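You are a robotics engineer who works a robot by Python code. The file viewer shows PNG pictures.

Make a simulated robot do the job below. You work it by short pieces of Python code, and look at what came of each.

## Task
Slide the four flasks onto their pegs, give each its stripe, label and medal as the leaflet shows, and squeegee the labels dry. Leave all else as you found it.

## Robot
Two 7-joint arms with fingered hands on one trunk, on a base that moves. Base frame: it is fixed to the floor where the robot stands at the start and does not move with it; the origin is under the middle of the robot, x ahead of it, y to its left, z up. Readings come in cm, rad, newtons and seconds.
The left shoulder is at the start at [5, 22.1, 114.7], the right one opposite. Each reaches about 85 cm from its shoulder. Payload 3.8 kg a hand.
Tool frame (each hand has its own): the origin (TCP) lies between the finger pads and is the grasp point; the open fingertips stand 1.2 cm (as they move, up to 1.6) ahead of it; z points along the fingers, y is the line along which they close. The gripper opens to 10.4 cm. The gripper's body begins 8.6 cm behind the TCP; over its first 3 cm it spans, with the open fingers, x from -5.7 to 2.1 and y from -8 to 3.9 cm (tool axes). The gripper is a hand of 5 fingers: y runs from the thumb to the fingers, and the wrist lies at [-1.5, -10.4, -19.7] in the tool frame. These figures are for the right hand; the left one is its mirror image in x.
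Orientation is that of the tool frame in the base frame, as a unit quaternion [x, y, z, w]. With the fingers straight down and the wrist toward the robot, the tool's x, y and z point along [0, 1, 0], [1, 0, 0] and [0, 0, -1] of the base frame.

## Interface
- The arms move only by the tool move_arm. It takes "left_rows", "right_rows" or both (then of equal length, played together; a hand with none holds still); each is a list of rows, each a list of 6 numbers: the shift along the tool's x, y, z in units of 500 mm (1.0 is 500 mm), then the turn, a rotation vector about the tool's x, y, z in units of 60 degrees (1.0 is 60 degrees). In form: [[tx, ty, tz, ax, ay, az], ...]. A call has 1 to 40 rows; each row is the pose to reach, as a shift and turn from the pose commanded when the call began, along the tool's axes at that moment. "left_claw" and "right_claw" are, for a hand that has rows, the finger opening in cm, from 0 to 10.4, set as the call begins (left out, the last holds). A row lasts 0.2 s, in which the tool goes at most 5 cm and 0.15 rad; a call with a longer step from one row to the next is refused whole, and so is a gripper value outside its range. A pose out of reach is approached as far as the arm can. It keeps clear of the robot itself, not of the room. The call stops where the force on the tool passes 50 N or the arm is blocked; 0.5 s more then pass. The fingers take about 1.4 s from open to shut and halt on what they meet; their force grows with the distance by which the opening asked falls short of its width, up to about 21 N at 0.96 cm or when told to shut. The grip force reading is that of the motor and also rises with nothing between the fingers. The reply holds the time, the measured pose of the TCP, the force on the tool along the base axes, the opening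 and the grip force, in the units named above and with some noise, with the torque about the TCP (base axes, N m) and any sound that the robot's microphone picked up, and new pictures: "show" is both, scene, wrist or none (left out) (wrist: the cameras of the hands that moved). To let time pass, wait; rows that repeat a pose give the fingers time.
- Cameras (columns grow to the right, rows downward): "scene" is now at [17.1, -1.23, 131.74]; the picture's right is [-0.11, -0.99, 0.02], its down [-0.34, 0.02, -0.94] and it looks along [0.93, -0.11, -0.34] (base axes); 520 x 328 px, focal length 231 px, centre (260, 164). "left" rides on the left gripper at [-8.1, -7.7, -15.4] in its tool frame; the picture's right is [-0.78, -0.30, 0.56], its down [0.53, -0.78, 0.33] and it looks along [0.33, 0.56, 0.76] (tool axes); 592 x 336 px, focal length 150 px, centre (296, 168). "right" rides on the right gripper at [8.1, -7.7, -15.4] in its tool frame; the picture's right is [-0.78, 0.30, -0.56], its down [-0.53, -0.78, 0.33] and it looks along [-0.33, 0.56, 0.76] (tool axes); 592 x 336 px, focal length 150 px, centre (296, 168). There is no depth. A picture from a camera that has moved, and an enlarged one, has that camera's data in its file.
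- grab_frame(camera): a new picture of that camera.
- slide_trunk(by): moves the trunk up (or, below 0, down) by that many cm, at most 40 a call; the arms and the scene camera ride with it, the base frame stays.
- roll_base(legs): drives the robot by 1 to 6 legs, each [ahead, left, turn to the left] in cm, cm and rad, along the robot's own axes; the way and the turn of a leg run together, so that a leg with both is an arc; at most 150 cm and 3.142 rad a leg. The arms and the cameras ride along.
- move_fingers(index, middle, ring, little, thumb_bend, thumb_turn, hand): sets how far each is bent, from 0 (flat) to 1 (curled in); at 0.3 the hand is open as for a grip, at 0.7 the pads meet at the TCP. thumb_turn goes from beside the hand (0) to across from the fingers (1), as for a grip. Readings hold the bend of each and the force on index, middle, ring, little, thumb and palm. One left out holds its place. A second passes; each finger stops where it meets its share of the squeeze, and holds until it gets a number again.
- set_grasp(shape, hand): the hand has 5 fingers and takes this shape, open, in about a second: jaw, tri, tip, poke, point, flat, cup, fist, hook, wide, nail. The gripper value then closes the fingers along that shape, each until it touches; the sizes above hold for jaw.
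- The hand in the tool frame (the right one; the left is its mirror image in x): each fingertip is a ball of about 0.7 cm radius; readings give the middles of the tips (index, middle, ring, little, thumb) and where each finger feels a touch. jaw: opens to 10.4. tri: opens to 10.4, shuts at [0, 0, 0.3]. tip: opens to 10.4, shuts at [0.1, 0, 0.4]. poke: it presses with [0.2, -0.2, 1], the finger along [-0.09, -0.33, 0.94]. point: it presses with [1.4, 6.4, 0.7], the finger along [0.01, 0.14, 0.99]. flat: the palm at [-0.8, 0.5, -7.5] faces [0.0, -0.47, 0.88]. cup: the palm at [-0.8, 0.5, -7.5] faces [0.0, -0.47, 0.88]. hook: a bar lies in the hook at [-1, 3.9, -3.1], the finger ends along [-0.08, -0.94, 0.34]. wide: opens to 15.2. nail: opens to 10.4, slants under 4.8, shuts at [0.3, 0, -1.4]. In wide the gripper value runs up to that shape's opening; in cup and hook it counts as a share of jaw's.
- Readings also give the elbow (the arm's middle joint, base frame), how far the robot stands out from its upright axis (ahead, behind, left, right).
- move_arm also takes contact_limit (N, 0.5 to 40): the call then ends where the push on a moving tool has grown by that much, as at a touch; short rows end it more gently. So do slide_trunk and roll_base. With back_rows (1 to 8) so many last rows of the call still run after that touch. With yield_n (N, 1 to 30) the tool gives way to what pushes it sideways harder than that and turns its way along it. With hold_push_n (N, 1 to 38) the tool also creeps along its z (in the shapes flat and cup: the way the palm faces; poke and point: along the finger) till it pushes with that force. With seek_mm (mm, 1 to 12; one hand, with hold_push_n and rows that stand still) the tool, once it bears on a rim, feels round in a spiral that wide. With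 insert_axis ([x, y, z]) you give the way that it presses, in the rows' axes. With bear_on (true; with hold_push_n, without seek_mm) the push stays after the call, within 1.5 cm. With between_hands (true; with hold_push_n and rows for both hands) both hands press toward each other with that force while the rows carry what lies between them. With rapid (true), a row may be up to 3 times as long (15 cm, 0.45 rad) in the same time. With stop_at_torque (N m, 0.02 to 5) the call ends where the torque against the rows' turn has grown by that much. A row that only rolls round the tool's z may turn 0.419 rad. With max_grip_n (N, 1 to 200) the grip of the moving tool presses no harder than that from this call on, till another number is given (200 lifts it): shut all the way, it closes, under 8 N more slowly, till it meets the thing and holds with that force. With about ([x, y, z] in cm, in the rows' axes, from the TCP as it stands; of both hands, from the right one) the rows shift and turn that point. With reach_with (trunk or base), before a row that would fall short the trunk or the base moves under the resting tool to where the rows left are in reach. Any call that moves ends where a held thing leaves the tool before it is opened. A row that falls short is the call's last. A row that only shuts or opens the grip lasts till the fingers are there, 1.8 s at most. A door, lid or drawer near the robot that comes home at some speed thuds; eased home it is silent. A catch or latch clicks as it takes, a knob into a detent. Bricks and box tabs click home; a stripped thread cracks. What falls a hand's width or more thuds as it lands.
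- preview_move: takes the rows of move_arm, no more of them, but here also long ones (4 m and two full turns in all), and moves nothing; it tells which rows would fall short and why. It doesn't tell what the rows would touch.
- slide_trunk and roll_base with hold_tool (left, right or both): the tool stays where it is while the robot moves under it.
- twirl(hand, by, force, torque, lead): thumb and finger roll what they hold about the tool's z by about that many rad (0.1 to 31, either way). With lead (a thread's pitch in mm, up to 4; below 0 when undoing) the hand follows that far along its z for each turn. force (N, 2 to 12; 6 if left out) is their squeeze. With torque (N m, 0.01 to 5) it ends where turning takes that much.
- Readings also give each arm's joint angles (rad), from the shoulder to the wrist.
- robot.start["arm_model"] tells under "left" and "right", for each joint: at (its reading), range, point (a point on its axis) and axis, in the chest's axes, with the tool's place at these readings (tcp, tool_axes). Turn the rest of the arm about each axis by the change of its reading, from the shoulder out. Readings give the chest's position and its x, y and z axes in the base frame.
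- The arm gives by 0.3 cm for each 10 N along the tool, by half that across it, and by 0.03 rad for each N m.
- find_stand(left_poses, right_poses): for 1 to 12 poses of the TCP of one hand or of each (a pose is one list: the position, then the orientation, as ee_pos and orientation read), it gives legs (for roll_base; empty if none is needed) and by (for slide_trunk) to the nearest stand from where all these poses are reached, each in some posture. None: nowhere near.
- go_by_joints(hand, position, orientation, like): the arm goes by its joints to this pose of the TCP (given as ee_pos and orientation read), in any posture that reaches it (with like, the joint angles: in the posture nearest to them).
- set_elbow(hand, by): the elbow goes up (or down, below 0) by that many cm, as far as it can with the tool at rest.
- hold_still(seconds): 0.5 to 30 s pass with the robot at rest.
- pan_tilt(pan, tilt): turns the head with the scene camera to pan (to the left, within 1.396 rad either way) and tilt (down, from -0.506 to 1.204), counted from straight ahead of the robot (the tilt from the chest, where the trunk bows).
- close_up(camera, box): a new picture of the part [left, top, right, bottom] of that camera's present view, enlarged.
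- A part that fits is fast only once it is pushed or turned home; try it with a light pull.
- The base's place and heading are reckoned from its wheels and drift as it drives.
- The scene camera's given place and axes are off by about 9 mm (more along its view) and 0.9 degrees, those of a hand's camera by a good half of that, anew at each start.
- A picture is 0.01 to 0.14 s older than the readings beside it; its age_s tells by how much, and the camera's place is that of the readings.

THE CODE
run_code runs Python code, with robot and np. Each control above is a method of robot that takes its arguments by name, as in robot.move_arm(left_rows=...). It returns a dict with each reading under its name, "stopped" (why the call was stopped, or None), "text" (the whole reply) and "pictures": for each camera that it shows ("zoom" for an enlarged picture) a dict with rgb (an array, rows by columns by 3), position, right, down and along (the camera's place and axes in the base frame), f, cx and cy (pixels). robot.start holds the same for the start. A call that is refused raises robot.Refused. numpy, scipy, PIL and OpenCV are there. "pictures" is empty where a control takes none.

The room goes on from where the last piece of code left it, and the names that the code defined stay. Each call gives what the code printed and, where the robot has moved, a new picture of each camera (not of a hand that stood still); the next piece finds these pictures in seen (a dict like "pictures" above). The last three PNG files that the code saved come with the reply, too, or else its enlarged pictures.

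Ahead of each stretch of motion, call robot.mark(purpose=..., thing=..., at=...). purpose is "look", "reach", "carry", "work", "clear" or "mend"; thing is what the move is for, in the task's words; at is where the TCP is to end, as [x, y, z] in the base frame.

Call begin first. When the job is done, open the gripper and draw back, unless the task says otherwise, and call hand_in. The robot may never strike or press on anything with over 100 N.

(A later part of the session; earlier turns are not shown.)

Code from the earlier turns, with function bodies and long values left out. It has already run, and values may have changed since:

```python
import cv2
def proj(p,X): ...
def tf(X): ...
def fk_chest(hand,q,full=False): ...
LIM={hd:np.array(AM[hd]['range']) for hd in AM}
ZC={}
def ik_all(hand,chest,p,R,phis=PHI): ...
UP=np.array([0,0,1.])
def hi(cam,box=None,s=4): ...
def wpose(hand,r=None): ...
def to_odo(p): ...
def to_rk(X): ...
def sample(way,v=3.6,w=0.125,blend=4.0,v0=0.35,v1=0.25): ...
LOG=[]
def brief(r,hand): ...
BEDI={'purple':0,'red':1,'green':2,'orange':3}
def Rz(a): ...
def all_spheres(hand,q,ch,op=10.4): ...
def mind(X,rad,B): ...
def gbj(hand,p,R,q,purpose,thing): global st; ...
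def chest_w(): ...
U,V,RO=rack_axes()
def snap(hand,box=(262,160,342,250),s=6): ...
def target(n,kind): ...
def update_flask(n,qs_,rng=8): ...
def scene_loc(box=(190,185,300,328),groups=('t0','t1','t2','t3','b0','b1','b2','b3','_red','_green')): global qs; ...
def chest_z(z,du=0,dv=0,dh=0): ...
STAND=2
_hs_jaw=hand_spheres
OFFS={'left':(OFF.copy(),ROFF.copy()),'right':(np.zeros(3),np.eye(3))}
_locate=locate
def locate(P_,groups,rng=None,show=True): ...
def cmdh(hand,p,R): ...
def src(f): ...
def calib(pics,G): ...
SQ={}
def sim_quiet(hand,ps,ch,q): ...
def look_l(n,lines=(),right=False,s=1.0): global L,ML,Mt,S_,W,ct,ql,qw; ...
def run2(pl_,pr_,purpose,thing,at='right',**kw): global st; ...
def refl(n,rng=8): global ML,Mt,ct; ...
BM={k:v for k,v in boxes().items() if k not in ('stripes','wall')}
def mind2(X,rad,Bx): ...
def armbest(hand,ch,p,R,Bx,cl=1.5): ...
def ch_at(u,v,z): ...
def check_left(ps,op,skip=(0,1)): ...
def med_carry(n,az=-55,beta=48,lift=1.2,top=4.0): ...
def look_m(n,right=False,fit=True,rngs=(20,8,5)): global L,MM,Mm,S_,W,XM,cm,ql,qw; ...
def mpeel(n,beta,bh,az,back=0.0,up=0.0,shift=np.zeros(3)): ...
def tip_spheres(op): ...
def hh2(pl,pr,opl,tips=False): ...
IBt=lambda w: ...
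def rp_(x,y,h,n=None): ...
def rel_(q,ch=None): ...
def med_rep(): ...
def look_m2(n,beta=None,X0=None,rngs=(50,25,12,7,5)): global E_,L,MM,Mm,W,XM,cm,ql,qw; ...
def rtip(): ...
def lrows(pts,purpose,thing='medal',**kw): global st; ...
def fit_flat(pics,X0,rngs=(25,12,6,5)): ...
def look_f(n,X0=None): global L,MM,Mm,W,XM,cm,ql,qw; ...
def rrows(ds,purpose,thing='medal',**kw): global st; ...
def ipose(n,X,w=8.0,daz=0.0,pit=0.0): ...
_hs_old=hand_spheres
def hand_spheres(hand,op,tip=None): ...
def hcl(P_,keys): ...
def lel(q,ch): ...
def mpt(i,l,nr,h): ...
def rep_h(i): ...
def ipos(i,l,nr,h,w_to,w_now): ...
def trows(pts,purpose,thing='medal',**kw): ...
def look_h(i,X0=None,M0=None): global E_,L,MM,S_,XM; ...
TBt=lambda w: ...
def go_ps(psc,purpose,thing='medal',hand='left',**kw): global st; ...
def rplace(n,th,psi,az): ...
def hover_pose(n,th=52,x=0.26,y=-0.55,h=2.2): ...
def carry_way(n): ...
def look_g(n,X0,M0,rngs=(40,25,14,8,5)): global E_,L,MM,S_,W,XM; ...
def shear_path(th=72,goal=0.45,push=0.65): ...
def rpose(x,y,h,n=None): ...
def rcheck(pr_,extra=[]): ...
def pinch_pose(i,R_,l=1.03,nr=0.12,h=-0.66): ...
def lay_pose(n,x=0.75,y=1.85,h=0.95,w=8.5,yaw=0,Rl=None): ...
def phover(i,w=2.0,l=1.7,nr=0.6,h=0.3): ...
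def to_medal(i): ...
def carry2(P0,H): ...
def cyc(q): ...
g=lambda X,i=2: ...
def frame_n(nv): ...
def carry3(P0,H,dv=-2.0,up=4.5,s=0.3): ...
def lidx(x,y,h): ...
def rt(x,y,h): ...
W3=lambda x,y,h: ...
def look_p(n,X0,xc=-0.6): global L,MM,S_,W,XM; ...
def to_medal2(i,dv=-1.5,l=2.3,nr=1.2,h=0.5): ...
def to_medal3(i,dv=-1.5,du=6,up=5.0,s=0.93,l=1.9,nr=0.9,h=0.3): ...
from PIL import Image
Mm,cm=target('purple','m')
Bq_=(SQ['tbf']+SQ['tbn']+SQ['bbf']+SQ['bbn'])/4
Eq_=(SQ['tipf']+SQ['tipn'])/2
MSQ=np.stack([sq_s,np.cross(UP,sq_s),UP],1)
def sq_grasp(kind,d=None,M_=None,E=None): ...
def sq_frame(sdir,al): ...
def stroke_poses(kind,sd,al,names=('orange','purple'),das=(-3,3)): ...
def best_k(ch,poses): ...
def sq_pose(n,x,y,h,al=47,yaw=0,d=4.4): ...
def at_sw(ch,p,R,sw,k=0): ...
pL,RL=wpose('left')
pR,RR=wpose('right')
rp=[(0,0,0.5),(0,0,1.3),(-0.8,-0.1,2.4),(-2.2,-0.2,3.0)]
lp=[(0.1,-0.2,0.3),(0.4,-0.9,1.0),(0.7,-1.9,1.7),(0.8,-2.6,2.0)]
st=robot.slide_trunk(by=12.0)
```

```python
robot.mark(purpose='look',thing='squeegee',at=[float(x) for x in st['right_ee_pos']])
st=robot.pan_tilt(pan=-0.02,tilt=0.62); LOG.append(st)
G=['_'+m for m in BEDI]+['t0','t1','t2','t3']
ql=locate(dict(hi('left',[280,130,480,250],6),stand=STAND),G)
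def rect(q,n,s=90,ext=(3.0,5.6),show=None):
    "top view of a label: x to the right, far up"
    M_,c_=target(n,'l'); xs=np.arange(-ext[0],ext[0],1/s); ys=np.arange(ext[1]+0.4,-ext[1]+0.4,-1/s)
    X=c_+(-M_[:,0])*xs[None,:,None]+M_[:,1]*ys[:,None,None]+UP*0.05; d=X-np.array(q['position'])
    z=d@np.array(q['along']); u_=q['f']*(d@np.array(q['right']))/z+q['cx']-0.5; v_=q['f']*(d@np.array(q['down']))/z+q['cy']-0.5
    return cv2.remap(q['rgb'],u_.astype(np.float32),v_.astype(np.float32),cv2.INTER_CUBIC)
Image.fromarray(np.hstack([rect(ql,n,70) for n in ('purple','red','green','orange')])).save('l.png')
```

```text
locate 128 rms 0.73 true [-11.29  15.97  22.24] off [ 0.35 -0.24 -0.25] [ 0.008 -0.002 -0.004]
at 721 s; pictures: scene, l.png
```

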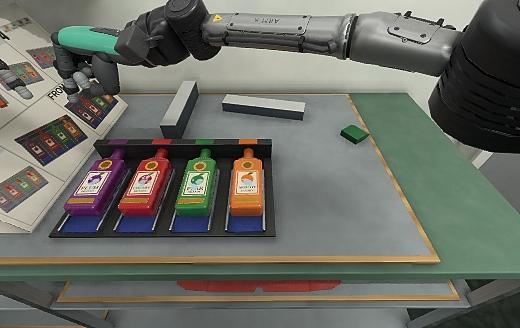

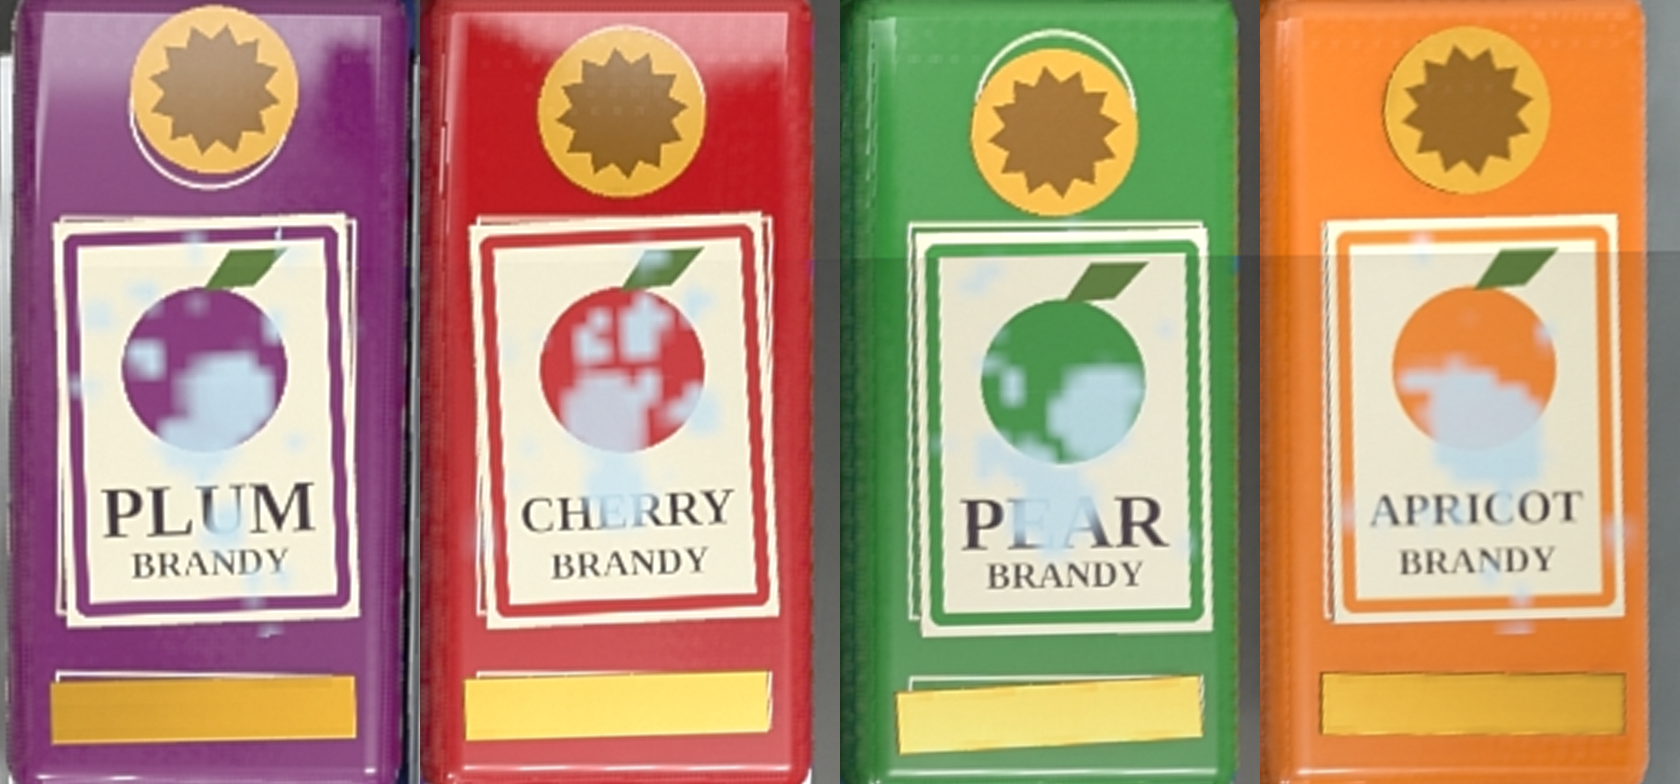

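```python
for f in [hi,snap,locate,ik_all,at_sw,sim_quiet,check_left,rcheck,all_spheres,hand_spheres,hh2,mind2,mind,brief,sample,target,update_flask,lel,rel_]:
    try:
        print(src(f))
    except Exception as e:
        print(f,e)
print(SQ); print(Eq_,Bq_,MSQ); print(OFFS)
print(BM.keys() if hasattr(BM,'keys') else BM)
r=robot.grab_frame(camera='scene')
from PIL import Image
Image.fromarray(r['pictures']['scene']['rgb']).resize((1040,656)).save('/tmp/s.png')
```

```text
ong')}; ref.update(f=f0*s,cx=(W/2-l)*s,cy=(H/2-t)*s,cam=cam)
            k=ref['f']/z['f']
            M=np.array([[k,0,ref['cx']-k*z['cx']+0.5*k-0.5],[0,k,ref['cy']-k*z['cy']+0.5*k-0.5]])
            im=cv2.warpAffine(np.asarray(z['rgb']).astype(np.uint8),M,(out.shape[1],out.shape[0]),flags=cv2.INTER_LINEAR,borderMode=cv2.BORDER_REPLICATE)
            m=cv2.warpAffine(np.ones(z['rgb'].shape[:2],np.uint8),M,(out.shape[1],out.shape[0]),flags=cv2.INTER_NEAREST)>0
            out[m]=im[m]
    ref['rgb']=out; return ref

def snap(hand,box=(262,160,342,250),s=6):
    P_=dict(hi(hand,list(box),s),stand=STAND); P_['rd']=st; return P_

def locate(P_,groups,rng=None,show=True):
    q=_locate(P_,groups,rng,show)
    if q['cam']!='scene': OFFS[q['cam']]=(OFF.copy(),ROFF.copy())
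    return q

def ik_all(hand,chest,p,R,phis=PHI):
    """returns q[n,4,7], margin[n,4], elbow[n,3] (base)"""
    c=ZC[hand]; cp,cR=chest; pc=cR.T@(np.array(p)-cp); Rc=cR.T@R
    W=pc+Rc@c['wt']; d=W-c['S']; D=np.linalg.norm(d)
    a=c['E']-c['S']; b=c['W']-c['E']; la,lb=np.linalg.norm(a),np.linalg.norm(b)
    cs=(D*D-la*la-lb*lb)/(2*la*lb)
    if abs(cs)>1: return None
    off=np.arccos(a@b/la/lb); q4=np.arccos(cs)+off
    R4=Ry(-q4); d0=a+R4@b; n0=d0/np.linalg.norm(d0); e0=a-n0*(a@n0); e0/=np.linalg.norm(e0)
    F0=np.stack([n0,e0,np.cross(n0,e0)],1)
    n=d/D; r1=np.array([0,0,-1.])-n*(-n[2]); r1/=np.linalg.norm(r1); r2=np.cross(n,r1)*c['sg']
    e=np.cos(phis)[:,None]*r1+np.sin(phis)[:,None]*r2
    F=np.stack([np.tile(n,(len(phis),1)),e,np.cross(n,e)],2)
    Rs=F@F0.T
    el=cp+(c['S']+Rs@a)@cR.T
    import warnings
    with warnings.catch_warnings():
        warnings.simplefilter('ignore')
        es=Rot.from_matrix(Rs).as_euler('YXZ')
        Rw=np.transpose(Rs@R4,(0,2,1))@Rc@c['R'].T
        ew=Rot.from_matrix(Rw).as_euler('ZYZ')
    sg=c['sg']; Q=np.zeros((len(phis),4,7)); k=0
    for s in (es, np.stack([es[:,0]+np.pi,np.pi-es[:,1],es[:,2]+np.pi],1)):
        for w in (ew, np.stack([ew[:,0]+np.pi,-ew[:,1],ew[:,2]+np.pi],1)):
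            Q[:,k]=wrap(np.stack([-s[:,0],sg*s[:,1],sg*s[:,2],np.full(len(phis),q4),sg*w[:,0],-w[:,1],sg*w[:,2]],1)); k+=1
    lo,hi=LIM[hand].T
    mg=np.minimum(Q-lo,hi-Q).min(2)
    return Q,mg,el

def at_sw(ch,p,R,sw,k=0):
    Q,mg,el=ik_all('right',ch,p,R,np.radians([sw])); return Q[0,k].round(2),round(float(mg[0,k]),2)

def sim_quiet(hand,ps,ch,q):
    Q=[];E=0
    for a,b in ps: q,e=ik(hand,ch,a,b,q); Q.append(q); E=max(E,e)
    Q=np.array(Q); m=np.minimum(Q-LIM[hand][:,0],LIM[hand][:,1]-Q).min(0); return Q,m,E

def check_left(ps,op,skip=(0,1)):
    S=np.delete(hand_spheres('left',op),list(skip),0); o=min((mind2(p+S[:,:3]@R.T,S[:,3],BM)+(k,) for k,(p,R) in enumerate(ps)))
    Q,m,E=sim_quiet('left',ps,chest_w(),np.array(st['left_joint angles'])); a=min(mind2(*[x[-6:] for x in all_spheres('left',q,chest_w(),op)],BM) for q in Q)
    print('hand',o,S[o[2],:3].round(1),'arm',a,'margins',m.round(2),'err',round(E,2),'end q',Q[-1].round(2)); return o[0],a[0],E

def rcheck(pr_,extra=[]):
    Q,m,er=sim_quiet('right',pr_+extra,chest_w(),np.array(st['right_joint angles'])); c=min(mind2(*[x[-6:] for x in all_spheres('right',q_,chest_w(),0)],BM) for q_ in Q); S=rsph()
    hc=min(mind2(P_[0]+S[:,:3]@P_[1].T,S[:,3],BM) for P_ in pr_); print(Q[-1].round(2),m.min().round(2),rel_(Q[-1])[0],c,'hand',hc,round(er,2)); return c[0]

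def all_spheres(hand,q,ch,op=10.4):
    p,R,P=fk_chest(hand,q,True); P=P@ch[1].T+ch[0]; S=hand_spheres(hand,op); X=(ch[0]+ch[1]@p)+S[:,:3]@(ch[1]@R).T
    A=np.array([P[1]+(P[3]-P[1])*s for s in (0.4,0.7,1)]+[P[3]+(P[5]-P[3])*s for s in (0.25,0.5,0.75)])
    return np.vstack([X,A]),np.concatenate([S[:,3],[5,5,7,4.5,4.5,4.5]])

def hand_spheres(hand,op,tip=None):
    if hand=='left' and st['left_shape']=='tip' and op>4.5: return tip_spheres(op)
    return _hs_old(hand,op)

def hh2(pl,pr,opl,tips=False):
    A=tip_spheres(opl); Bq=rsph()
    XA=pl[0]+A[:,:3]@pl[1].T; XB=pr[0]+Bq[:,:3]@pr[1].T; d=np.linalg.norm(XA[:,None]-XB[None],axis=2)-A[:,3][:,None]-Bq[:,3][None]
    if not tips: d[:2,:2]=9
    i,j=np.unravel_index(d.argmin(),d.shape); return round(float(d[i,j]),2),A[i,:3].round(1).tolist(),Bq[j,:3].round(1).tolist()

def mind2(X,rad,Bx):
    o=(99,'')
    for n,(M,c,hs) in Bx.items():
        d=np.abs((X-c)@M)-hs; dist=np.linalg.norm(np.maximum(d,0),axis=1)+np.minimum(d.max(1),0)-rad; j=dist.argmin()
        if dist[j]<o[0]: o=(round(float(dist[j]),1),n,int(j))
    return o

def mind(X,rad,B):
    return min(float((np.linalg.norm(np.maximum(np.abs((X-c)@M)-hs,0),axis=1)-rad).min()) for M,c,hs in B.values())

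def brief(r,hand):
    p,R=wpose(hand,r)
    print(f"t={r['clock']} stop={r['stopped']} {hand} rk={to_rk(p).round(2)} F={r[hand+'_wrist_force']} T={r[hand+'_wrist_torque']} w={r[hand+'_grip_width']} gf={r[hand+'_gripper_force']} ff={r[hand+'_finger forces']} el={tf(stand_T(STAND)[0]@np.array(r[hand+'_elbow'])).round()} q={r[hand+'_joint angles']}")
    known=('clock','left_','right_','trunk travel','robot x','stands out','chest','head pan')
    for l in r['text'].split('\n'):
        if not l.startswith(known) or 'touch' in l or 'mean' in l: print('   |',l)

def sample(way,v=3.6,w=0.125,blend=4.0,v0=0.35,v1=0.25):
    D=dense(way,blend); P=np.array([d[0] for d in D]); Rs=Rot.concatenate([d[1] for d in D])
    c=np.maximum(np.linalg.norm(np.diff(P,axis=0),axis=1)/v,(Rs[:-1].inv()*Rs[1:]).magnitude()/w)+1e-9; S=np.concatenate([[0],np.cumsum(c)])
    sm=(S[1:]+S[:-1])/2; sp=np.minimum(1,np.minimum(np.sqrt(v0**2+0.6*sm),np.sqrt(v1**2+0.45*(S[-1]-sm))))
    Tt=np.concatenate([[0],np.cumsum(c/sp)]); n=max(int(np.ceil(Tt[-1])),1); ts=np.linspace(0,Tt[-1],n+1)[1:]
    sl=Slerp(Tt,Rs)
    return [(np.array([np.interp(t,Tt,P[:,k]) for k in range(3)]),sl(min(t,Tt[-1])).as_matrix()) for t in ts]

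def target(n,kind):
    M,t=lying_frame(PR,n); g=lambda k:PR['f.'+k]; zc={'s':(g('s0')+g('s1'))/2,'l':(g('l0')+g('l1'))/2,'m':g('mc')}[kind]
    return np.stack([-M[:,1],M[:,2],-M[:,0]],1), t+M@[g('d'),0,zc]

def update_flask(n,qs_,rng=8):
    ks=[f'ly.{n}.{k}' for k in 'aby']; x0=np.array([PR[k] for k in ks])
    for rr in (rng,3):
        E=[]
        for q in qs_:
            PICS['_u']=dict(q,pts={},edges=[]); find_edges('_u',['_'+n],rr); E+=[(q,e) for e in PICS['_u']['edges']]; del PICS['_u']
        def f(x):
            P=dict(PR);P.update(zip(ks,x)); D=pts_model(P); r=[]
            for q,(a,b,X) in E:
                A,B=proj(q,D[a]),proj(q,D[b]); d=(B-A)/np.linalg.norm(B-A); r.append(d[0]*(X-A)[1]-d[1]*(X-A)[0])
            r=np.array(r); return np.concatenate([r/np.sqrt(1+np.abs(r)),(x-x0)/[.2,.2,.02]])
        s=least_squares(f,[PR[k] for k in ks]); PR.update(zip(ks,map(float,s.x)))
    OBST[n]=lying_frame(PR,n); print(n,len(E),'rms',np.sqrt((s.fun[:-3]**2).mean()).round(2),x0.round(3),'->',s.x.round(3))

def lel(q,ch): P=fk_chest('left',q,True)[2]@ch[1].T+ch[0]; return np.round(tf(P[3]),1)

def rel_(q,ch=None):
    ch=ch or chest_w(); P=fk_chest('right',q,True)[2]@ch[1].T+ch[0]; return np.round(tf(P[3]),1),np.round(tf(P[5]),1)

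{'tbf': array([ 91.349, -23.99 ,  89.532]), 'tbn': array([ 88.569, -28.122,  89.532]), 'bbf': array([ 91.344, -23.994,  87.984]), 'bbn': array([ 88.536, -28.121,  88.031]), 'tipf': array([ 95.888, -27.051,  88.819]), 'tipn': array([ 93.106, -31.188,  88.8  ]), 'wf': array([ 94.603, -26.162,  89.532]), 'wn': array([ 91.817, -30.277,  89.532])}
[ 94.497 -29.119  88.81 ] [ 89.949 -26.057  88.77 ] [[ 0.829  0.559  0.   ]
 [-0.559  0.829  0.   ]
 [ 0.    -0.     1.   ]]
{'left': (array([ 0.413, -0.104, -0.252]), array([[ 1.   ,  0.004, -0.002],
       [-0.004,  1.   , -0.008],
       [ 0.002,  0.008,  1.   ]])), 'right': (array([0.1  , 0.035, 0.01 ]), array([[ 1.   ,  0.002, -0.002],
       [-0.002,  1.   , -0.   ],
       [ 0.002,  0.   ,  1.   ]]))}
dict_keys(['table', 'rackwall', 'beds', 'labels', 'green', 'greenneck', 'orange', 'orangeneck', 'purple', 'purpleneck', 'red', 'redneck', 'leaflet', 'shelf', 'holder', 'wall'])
at 721 s; pictures: s.png
```

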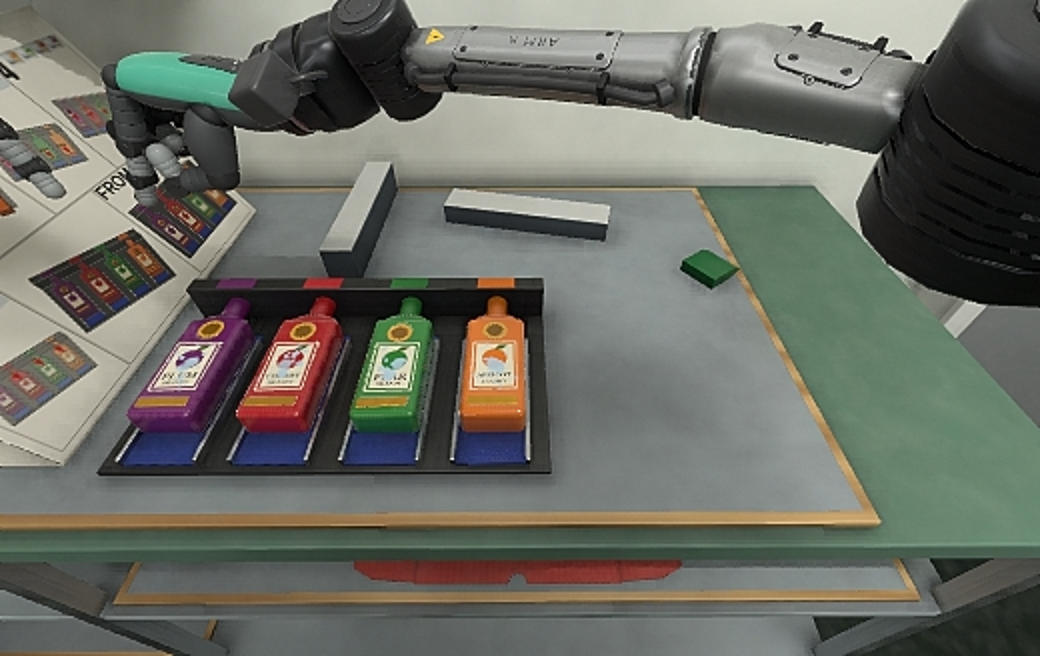

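```python
P1=hi('scene',[330,112,380,155],6); Image.fromarray(P1['rgb']).resize((P1['rgb'].shape[1]*3,P1['rgb'].shape[0]*3),Image.BICUBIC).save('/tmp/a.png')
P2=hi('scene',[55,135,280,225],6); Image.fromarray(P2['rgb']).save('/tmp/b.png')
print(st['text'])
```

```text
clock: 720.8
left_ee_pos: [53.74, 19.37, 110.55]
left_orientation: [0.37, 0.894, -0.23, 0.105]
left_wrist_force: [0.2, -0.4, 0.4]
left_wrist_torque: [0.0, 0.01, -0.02]
left_grip_width: 8.75
left_gripper_force: 0.2
left_shape: tip
left_bend: [0.37, 0.93, 0.95, 0.96, 0.36, 0.98]
left_finger forces: [0.1, 0.0, 0.1, 0.0, 0.0, 0.1]
left_fingertips: [[0.1, 4.93, 0.44], [0.93, -0.33, -4.72], [2.52, -0.75, -5.48], [3.62, -0.85, -6.15], [0.04, -5.12, 0.24]]
left_joint angles: [1.56, 1.422, -0.824, 1.901, -1.456, 1.663, -2.079]
left_elbow: [17.12, 25.34, 113.26]
right_ee_pos: [60.57, 17.4, 107.28]
right_orientation: [-0.08, 0.942, 0.3, -0.128]
right_wrist_force: [1.0, -0.3, -0.7]
right_wrist_torque: [-0.01, -0.03, -0.01]
right_grip_width: 0.01
right_gripper_force: 0.1
right_shape: poke
right_bend: [0.71, 0.93, 0.95, 0.96, 1.0, 1.0]
right_finger forces: [0.1, 0.1, 0.0, 0.0, 0.0, 0.0]
right_fingertips: [[0.2, -0.09, 0.25], [-0.89, -0.38, -4.69], [-2.49, -0.69, -5.47], [-3.65, -0.79, -6.12], [0.67, -0.36, -4.1]]
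right_joint angles: [1.951, 0.017, -1.752, 1.147, -0.232, 0.466, 2.199]
right_elbow: [61.3, -33.72, 118.06]
trunk travel left (down, up): [-20.6, 25.0]
robot x, y, heading: [22.77, -26.59, 0.336]
stands out: [58.0, 37.2, 57.4, 30.6]
chest position: [24.14, -25.81, 113.07]
chest axes: [[0.9299, 0.3277, -0.167], [-0.3324, 0.9431, -0.0002], [0.1575, 0.0557, 0.986]]
head pan, tilt: [-0.019, 0.618]
at 721 s; pictures: a.png, b.png
```

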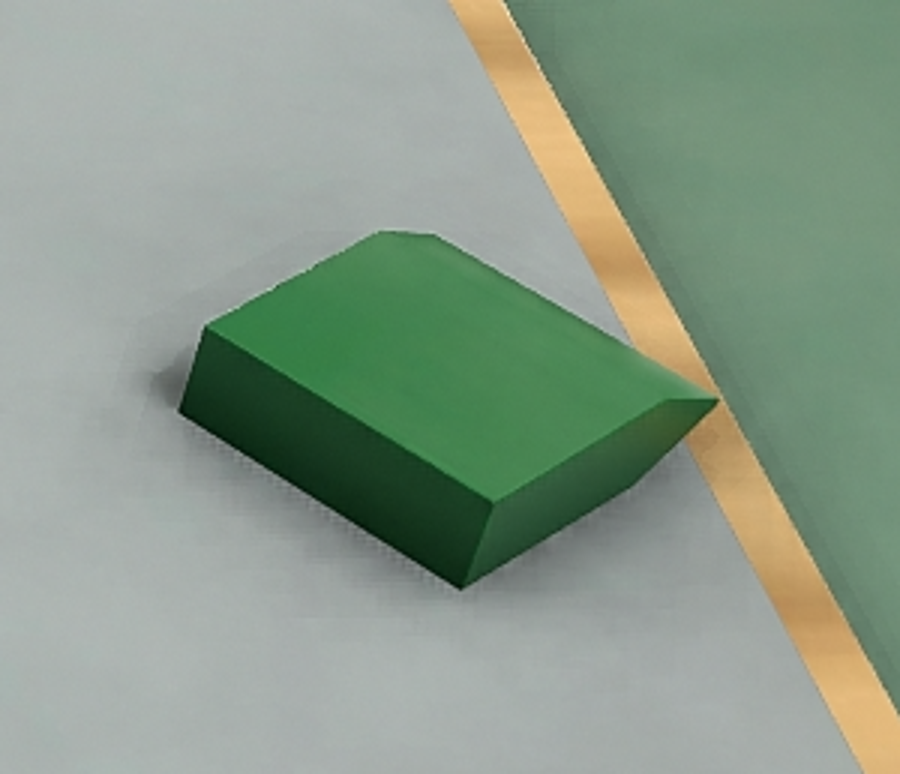

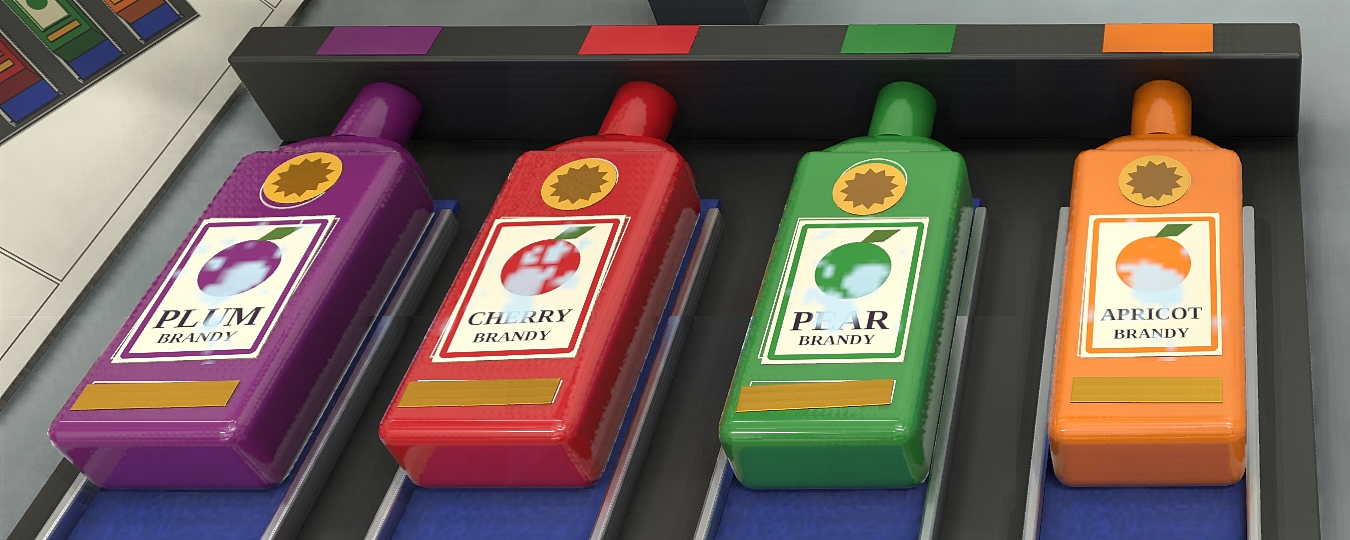

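```python
print(LIM['right'].round(2).tolist())
pg,Rg=sq_grasp('B'); print(pg.round(2),Rg.round(2),tf(pg).round(1),to_rk(pg).round(1))
ch=chest_w()
for hh_ in (0,6,10,14):
    print(hh_,armbest('right',ch,pg+UP*hh_,Rg,BM))
    for sw in (50,70,90,105): print('   ',sw,[at_sw(ch,pg+UP*hh_,Rg,sw,k) for k in (0,1)])
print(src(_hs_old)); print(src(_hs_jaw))
```

```text
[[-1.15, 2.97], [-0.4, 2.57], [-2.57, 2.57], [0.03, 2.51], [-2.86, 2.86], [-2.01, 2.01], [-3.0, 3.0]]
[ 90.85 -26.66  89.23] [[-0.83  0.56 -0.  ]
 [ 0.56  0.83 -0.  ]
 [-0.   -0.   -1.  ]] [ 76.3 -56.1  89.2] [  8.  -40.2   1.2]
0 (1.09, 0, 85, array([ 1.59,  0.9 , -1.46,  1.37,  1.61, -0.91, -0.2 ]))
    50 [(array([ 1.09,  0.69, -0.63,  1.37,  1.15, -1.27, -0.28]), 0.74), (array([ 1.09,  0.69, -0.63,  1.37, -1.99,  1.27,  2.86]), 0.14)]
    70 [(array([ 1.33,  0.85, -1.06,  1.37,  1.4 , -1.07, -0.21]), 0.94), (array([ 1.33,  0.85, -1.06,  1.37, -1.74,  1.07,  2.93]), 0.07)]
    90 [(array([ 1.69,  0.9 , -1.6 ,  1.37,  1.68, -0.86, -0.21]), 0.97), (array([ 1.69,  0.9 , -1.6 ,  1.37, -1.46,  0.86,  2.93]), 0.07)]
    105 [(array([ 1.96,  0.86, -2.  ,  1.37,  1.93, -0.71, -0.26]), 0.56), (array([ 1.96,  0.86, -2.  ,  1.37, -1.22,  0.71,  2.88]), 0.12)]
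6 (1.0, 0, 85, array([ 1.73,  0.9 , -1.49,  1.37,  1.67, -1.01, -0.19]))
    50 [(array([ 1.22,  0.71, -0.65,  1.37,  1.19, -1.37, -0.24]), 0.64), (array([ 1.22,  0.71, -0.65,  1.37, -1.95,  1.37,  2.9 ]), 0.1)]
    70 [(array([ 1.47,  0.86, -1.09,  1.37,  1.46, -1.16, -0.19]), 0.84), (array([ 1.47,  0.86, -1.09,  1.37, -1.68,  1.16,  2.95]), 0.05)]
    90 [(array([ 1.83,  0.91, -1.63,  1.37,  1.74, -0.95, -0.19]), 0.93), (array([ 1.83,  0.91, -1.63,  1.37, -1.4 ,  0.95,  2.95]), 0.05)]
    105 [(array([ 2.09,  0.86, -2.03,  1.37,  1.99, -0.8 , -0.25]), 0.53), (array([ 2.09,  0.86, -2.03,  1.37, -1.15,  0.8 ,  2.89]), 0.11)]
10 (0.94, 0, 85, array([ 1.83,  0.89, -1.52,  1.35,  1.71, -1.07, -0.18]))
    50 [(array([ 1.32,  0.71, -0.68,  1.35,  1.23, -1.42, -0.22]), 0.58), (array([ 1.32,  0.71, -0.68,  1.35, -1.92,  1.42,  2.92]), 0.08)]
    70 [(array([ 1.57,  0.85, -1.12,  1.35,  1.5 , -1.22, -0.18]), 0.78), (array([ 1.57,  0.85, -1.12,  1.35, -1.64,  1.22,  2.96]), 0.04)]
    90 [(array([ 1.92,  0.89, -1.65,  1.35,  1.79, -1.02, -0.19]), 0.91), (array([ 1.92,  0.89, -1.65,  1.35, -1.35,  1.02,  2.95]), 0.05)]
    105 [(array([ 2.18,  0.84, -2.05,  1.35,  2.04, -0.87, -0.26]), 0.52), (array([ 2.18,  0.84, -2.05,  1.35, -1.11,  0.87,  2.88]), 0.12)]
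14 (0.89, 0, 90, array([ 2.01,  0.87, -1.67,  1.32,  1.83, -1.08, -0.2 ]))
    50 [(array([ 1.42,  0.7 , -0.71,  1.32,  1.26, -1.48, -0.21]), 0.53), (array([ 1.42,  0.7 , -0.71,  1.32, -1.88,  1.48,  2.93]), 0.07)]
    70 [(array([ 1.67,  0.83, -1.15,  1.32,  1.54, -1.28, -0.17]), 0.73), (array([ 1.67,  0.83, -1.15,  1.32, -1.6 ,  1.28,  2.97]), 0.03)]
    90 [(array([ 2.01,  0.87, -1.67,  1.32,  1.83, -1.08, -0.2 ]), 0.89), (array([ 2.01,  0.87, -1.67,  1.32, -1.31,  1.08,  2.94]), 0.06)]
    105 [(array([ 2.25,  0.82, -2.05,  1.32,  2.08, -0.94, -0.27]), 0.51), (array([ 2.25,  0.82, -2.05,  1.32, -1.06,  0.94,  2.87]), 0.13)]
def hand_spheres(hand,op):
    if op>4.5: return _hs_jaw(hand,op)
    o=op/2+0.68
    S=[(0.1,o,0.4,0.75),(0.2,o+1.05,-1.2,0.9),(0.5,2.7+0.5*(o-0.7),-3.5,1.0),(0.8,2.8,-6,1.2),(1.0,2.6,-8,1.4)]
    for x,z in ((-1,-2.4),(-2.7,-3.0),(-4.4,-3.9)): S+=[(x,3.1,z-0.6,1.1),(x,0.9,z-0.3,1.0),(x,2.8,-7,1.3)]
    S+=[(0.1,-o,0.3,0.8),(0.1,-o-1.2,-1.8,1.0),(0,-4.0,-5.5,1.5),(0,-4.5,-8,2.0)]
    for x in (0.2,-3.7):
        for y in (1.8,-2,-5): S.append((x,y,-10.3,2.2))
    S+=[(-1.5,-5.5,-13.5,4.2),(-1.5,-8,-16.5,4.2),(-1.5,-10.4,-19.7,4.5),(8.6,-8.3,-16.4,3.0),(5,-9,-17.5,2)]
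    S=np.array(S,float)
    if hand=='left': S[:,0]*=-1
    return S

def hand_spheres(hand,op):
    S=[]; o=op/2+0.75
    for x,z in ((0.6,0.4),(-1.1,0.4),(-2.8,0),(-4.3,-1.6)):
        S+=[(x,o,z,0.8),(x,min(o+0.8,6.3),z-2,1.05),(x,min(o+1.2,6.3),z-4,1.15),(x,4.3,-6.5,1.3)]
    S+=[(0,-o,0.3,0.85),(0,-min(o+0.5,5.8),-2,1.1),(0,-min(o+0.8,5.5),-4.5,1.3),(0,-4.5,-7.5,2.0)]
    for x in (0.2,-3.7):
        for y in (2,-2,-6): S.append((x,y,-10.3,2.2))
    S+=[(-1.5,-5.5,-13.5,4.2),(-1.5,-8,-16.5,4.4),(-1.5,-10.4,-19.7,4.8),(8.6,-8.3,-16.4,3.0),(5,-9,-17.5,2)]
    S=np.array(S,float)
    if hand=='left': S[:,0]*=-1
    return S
at 721 s; pictures: none, as the robot has not moved
```

```python
q0=np.array(st['right_joint angles']); qpre=at_sw(ch,pg+UP*10,Rg,75,0)[0]; print(qpre)
XL,rl=all_spheres('left',np.array(st['left_joint angles']),ch,8.75)
for s_ in np.linspace(0,1,11):
    q_=q0+(qpre-q0)*s_; X,r_=all_spheres('right',q_,ch,0); p_,R_=fk_chest('right',q_,True)[:2]
    d=(np.linalg.norm(X[:,None]-XL[None],axis=2)-r_[:,None]-rl[None]).min()
    print(round(s_,1),to_rk(ch[0]+ch[1]@p_).round(1),mind2(X,r_,BM),round(d,1),rel_(q_)[0])
for n in BEDI:
    for x in (-2.3,2.4):
        for yaw in (0,8):
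            print(n,x,yaw,armbest('right',ch,*sq_pose(n,x,0,0,47,yaw),BM))
p_,R_=sq_pose('orange',0,0,0); print(to_rk(p_).round(1)); print(np.array([[R_[:,i]@U,R_[:,i]@V,R_[2,i]] for i in range(3)]).round(2))
```

```text
[ 1.65  0.87 -1.25  1.35  1.57 -1.17 -0.17]
0.0 [-5.8 12.1 19.3] (13.6, 'purple', 14) 3.5 [ 46.5 -52.1 118.1]
0.1 [ 0.   9.8 23.4] (14.9, 'shelf', 11) 8.6 [ 46.7 -54.6 117.4]
0.2 [ 6.2  5.6 26.1] (15.8, 'shelf', 0) 16.1 [ 46.8 -57.1 116.7]
0.3 [12.  -0.3 27.2] (17.6, 'wall', 11) 21.4 [ 46.5 -59.6 115.9]
0.4 [16.5 -7.2 26.5] (13.9, 'wall', 11) 24.8 [ 46.1 -62.  115.1]
0.5 [ 19.4 -14.5  24.3] (11.5, 'wall', 11) 28.9 [ 45.4 -64.4 114.4]
0.6 [ 20.3 -21.4  21.3] (10.6, 'wall', 11) 33.2 [ 44.5 -66.8 113.7]
0.7 [ 19.3 -27.6  17.8] (11.1, 'wall', 11) 37.5 [ 43.4 -69.  113. ]
0.8 [ 16.6 -32.8  14.7] (10.9, 'labels', 14) 41.5 [ 42.1 -71.2 112.5]
0.9 [ 12.7 -37.   12.4] (11.1, 'labels', 0) 45.2 [ 40.6 -73.2 112. ]
1.0 [  8.  -40.2  11.1] (9.9, 'table', 0) 48.9 [ 38.9 -75.1 111.6]
purple -2.3 0 (0.33, 0, 90, array([ 1.58, -0.07, -1.56,  1.56,  0.57, -1.  ,  2.16]))
purple -2.3 8 (0.37, 1, 90, array([ 1.59, -0.03, -1.55,  1.55, -2.47,  0.86, -1.14]))
purple 2.4 0 (0.16, 1, 90, array([ 1.58, -0.24, -1.56,  1.35, -2.56,  0.96, -1.  ]))
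purple 2.4 8 (0.21, 0, 90, array([ 1.59, -0.19, -1.55,  1.35,  0.69, -0.83,  1.97]))
red -2.3 0 (0.63, 0, 80, array([ 1.43,  0.24, -1.43,  1.88,  0.52, -1.08,  2.05]))
red -2.3 8 (0.65, 0, 100, array([ 1.74,  0.29, -1.69,  1.86,  0.69, -0.78,  2.15]))
red 2.4 0 (0.49, 0, 90, array([ 1.58,  0.09, -1.56,  1.73,  0.56, -1.02,  2.18]))
red 2.4 8 (0.53, 0, 90, array([ 1.59,  0.13, -1.55,  1.72,  0.66, -0.87,  2.02]))
green -2.3 0 (0.39, 0, 25, array([ 0.6 ,  0.1 , -0.69,  2.13,  0.31, -1.37,  1.21]))
green -2.3 8 (0.42, 1, 100, array([ 1.78,  0.61, -1.74,  2.09, -2.42,  0.68, -1.07]))
green 2.4 0 (0.5, 0, 110, array([ 1.91,  0.38, -1.85,  2.02,  0.61, -0.82,  2.45]))
green 2.4 8 (0.52, 0, 110, array([ 1.92,  0.42, -1.86,  1.99,  0.68, -0.65,  2.29]))
orange -2.3 0 (0.23, 0, 15, array([ 0.42,  0.13, -0.38,  2.28,  0.47, -1.46,  0.96]))
orange -2.3 8 (0.28, 1, 10, array([ 0.42,  0.06, -0.3 ,  2.23, -2.55,  1.51, -2.37]))
orange 2.4 0 (0.3, 0, 10, array([ 0.42, -0.02, -0.47,  2.22,  0.31, -1.46,  0.95]))
orange 2.4 8 (0.34, 1, 55, array([ 0.9 ,  0.58, -0.87,  2.17, -2.38,  1.09, -1.77]))
[-10.4 -11.4   7.9]
[[ 0.    0.68  0.73]
 [ 1.   -0.01  0.  ]
 [ 0.    0.73 -0.68]]
at 721 s; pictures: none, as the robot has not moved
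```

```python
gbj('right',*cmdh('right',pg+UP*10,Rg),qpre,'reach','squeegee')
st=robot.set_grasp(shape='jaw',hand='right'); brief(st,'right')
print(st['right_fingertips'],st['right_bend'],st['chest position'])
```

```text
t=723.8 stop=None right rk=[  8.04 -40.33  11.24] F=[0.8, -0.9, 0.3] T=[0.03, 0.02, 0.01] w=0.01 gf=0.0 ff=[0.0, 0.0, 0.1, 0.0, 0.1, 0.0] el=[ 39. -74. 111.] q=[1.609, 0.864, -1.196, 1.354, 1.538, -1.187, -0.178]
t=724.7 stop=None right rk=[  8.07 -40.3   11.24] F=[0.9, 0.1, 0.5] T=[0.01, 0.01, -0.01] w=9.25 gf=0.1 ff=[0.0, 0.0, 0.0, 0.1, 0.0, 0.0] el=[ 39. -75. 111.] q=[1.611, 0.862, -1.196, 1.353, 1.538, -1.187, -0.176]
[[0.59, 5.38, 0.43], [-1.14, 5.11, 0.44], [-2.84, 5.38, 0.23], [-4.32, 4.87, -1.52], [0.05, -5.58, 0.2]] [0.33, 0.36, 0.34, 0.4, 0.35, 0.98] [24.02, -25.9, 113.16]
at 725 s; pictures: scene, right
```

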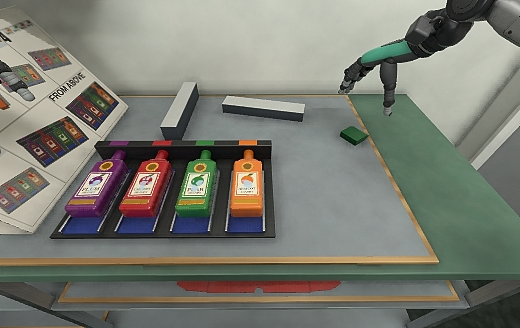

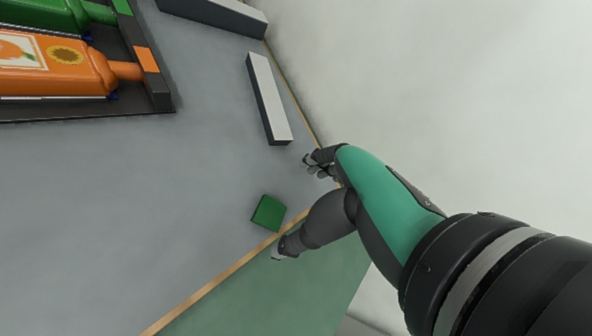

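```python
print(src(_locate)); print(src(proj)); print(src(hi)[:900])
Pq=dict(hi('right',[235,180,305,250],6),stand=STAND); Pq['rd']=st
print({k:v for k,v in Pq.items() if k not in('rgb','rd')})
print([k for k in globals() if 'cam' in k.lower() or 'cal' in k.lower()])
```

```text
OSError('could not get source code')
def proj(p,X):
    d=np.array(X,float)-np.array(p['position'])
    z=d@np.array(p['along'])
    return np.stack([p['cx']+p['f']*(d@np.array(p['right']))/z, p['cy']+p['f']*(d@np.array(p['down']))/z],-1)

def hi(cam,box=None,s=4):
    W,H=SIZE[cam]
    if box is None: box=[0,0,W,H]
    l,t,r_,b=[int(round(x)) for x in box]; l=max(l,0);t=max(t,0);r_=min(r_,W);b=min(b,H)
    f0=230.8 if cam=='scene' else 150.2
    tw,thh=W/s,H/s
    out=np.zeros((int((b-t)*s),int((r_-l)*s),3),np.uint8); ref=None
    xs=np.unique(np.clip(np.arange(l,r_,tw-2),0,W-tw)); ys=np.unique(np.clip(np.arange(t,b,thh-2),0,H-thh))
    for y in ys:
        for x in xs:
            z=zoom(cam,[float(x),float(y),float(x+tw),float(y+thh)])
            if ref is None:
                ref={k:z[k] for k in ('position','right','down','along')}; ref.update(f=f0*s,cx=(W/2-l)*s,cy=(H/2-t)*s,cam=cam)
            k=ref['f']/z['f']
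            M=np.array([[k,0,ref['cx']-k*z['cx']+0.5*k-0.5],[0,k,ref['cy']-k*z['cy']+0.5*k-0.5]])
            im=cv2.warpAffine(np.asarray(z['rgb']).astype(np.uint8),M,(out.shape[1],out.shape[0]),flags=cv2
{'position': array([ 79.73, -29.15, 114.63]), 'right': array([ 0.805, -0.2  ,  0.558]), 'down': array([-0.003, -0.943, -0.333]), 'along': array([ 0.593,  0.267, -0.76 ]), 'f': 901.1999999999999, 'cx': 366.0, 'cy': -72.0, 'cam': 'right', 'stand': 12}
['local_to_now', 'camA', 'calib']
at 727 s; pictures: 10263_zoom.png, 10264_zoom.png
```

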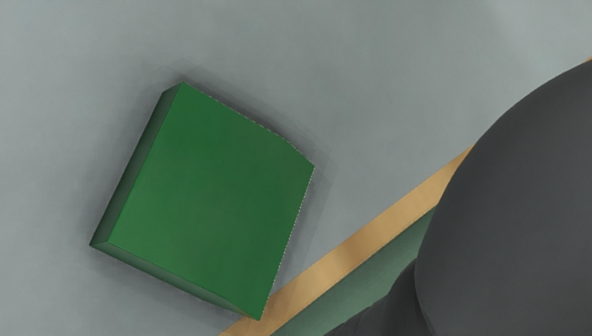

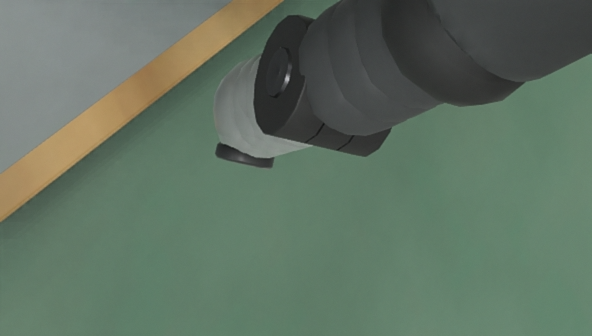

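```python
import inspect,types
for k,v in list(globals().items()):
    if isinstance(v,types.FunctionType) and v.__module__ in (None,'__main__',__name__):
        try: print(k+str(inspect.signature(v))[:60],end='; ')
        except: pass
print(); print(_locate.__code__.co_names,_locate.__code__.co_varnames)
```

```text
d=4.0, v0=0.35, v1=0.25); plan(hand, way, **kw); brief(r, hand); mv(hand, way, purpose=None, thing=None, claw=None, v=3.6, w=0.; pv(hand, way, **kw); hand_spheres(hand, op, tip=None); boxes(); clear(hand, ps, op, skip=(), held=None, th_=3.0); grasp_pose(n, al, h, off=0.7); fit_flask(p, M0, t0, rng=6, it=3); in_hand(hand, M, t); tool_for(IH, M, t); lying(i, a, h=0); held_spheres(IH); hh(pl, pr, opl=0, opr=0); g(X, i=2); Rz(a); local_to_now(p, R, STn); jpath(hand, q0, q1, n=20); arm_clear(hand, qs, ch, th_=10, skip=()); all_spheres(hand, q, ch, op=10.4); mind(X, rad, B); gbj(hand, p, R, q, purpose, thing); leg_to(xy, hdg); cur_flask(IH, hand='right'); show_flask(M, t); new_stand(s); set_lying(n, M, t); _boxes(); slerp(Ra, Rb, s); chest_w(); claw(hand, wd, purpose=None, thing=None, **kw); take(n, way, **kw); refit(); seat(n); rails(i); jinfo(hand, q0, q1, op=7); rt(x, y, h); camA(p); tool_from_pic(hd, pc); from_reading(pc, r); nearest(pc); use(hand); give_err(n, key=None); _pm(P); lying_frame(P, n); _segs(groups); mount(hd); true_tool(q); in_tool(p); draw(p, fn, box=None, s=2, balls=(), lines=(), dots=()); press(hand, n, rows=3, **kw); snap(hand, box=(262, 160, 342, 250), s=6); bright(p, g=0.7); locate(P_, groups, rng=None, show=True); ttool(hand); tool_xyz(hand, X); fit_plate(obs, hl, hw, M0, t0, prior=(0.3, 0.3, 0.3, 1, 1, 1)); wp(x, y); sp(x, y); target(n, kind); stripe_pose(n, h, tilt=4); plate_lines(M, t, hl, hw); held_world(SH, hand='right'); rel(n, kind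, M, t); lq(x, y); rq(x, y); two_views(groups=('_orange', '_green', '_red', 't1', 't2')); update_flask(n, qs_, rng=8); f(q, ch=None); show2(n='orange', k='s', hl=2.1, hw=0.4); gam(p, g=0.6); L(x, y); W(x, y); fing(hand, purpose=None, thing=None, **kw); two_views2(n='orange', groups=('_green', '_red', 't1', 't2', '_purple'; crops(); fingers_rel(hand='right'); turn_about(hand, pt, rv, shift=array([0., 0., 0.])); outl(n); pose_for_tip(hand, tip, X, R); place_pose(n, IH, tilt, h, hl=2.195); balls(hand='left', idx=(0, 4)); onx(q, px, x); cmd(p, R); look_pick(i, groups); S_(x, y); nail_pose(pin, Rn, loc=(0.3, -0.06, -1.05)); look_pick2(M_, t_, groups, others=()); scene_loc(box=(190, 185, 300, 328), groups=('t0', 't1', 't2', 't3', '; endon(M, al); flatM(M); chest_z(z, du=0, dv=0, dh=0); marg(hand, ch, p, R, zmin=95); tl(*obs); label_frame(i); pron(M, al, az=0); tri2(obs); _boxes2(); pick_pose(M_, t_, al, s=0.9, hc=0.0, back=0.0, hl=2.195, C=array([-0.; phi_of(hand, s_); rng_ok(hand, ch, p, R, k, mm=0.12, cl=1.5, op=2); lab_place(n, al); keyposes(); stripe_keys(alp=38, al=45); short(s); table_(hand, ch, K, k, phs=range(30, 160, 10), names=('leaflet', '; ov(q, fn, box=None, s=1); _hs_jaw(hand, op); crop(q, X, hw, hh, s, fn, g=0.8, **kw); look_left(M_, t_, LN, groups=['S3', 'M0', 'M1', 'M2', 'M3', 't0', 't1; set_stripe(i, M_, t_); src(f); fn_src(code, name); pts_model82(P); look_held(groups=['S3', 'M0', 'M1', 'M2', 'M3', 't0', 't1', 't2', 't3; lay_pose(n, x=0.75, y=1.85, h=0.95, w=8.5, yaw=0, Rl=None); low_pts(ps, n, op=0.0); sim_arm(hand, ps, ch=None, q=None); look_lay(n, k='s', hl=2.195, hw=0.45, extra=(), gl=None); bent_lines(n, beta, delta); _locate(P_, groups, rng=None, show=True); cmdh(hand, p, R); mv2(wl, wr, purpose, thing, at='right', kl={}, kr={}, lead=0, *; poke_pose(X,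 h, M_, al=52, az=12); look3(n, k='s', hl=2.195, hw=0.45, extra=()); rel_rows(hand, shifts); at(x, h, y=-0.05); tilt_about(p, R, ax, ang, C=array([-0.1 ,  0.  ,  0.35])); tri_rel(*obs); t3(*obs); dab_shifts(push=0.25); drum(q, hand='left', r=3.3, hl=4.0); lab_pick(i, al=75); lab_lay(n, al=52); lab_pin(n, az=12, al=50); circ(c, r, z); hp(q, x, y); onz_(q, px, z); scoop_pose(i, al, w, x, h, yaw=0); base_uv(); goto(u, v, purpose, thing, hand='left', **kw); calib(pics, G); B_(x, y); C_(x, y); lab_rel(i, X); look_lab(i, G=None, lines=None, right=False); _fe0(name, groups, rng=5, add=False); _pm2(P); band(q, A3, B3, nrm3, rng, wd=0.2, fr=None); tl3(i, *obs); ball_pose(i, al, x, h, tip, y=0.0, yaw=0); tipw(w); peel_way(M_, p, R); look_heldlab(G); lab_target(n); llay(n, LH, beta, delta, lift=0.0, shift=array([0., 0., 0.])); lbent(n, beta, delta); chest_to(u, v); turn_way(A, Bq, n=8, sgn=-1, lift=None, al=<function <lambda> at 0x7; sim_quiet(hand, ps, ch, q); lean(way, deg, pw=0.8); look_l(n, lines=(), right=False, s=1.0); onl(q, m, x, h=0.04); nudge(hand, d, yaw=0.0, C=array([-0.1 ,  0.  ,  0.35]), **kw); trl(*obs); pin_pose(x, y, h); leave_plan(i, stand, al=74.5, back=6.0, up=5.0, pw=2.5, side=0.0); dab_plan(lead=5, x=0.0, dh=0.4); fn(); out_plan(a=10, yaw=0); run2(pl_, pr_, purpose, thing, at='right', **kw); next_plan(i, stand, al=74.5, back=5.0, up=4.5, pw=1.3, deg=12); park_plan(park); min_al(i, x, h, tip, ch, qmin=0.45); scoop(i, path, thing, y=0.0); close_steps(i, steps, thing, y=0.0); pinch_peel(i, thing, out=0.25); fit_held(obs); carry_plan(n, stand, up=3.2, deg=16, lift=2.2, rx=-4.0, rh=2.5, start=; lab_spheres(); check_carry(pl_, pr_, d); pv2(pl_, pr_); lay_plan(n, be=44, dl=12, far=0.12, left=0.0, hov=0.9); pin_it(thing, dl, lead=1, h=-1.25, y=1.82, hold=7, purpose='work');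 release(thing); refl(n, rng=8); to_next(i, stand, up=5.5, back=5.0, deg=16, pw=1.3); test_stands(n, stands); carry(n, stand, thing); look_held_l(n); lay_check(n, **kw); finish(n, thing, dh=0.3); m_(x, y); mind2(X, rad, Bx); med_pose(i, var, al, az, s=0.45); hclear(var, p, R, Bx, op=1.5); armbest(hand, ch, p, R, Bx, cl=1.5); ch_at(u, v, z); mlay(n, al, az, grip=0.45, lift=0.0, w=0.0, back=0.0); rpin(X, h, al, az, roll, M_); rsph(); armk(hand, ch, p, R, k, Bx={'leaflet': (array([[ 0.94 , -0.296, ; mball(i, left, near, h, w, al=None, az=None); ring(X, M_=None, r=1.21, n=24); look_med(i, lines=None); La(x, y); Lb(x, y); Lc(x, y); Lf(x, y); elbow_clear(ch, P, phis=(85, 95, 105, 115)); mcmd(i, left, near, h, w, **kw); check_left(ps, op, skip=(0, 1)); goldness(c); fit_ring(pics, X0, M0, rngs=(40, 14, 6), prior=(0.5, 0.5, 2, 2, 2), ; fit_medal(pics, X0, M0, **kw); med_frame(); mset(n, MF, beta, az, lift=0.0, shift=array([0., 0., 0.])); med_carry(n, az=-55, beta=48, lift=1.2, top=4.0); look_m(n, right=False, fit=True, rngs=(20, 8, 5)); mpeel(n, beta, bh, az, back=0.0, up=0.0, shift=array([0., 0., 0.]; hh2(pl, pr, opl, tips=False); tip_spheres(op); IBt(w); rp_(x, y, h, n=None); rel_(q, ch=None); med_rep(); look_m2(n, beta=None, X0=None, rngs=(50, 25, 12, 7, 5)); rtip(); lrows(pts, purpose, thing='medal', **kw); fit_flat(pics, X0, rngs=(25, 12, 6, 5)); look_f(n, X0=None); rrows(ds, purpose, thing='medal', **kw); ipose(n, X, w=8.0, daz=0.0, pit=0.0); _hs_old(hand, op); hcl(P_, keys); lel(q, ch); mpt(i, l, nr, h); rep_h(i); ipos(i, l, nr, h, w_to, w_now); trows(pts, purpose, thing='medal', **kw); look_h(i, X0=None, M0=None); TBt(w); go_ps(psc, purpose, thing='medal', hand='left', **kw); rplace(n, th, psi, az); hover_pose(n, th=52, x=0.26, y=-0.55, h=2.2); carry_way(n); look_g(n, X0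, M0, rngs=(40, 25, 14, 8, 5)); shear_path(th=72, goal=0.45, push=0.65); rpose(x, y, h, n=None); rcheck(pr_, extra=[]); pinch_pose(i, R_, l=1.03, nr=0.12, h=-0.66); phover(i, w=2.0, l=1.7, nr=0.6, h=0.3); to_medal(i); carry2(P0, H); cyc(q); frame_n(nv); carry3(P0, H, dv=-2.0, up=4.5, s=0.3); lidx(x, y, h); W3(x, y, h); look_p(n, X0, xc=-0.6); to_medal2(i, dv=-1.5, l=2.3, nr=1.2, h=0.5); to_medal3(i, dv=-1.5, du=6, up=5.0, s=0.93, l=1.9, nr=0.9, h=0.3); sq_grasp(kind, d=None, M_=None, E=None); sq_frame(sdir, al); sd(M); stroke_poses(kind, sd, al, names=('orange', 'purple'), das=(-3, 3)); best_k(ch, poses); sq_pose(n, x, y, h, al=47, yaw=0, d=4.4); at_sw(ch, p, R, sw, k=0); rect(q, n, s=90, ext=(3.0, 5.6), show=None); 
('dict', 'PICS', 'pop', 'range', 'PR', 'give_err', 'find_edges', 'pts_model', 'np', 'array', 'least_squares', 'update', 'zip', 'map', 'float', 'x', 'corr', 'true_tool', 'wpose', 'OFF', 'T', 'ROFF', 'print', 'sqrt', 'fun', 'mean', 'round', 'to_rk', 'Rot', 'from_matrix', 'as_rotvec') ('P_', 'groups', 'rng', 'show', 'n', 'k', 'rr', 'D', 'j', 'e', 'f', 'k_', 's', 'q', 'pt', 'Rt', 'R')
at 727 s; pictures: none, as the robot has not moved
```

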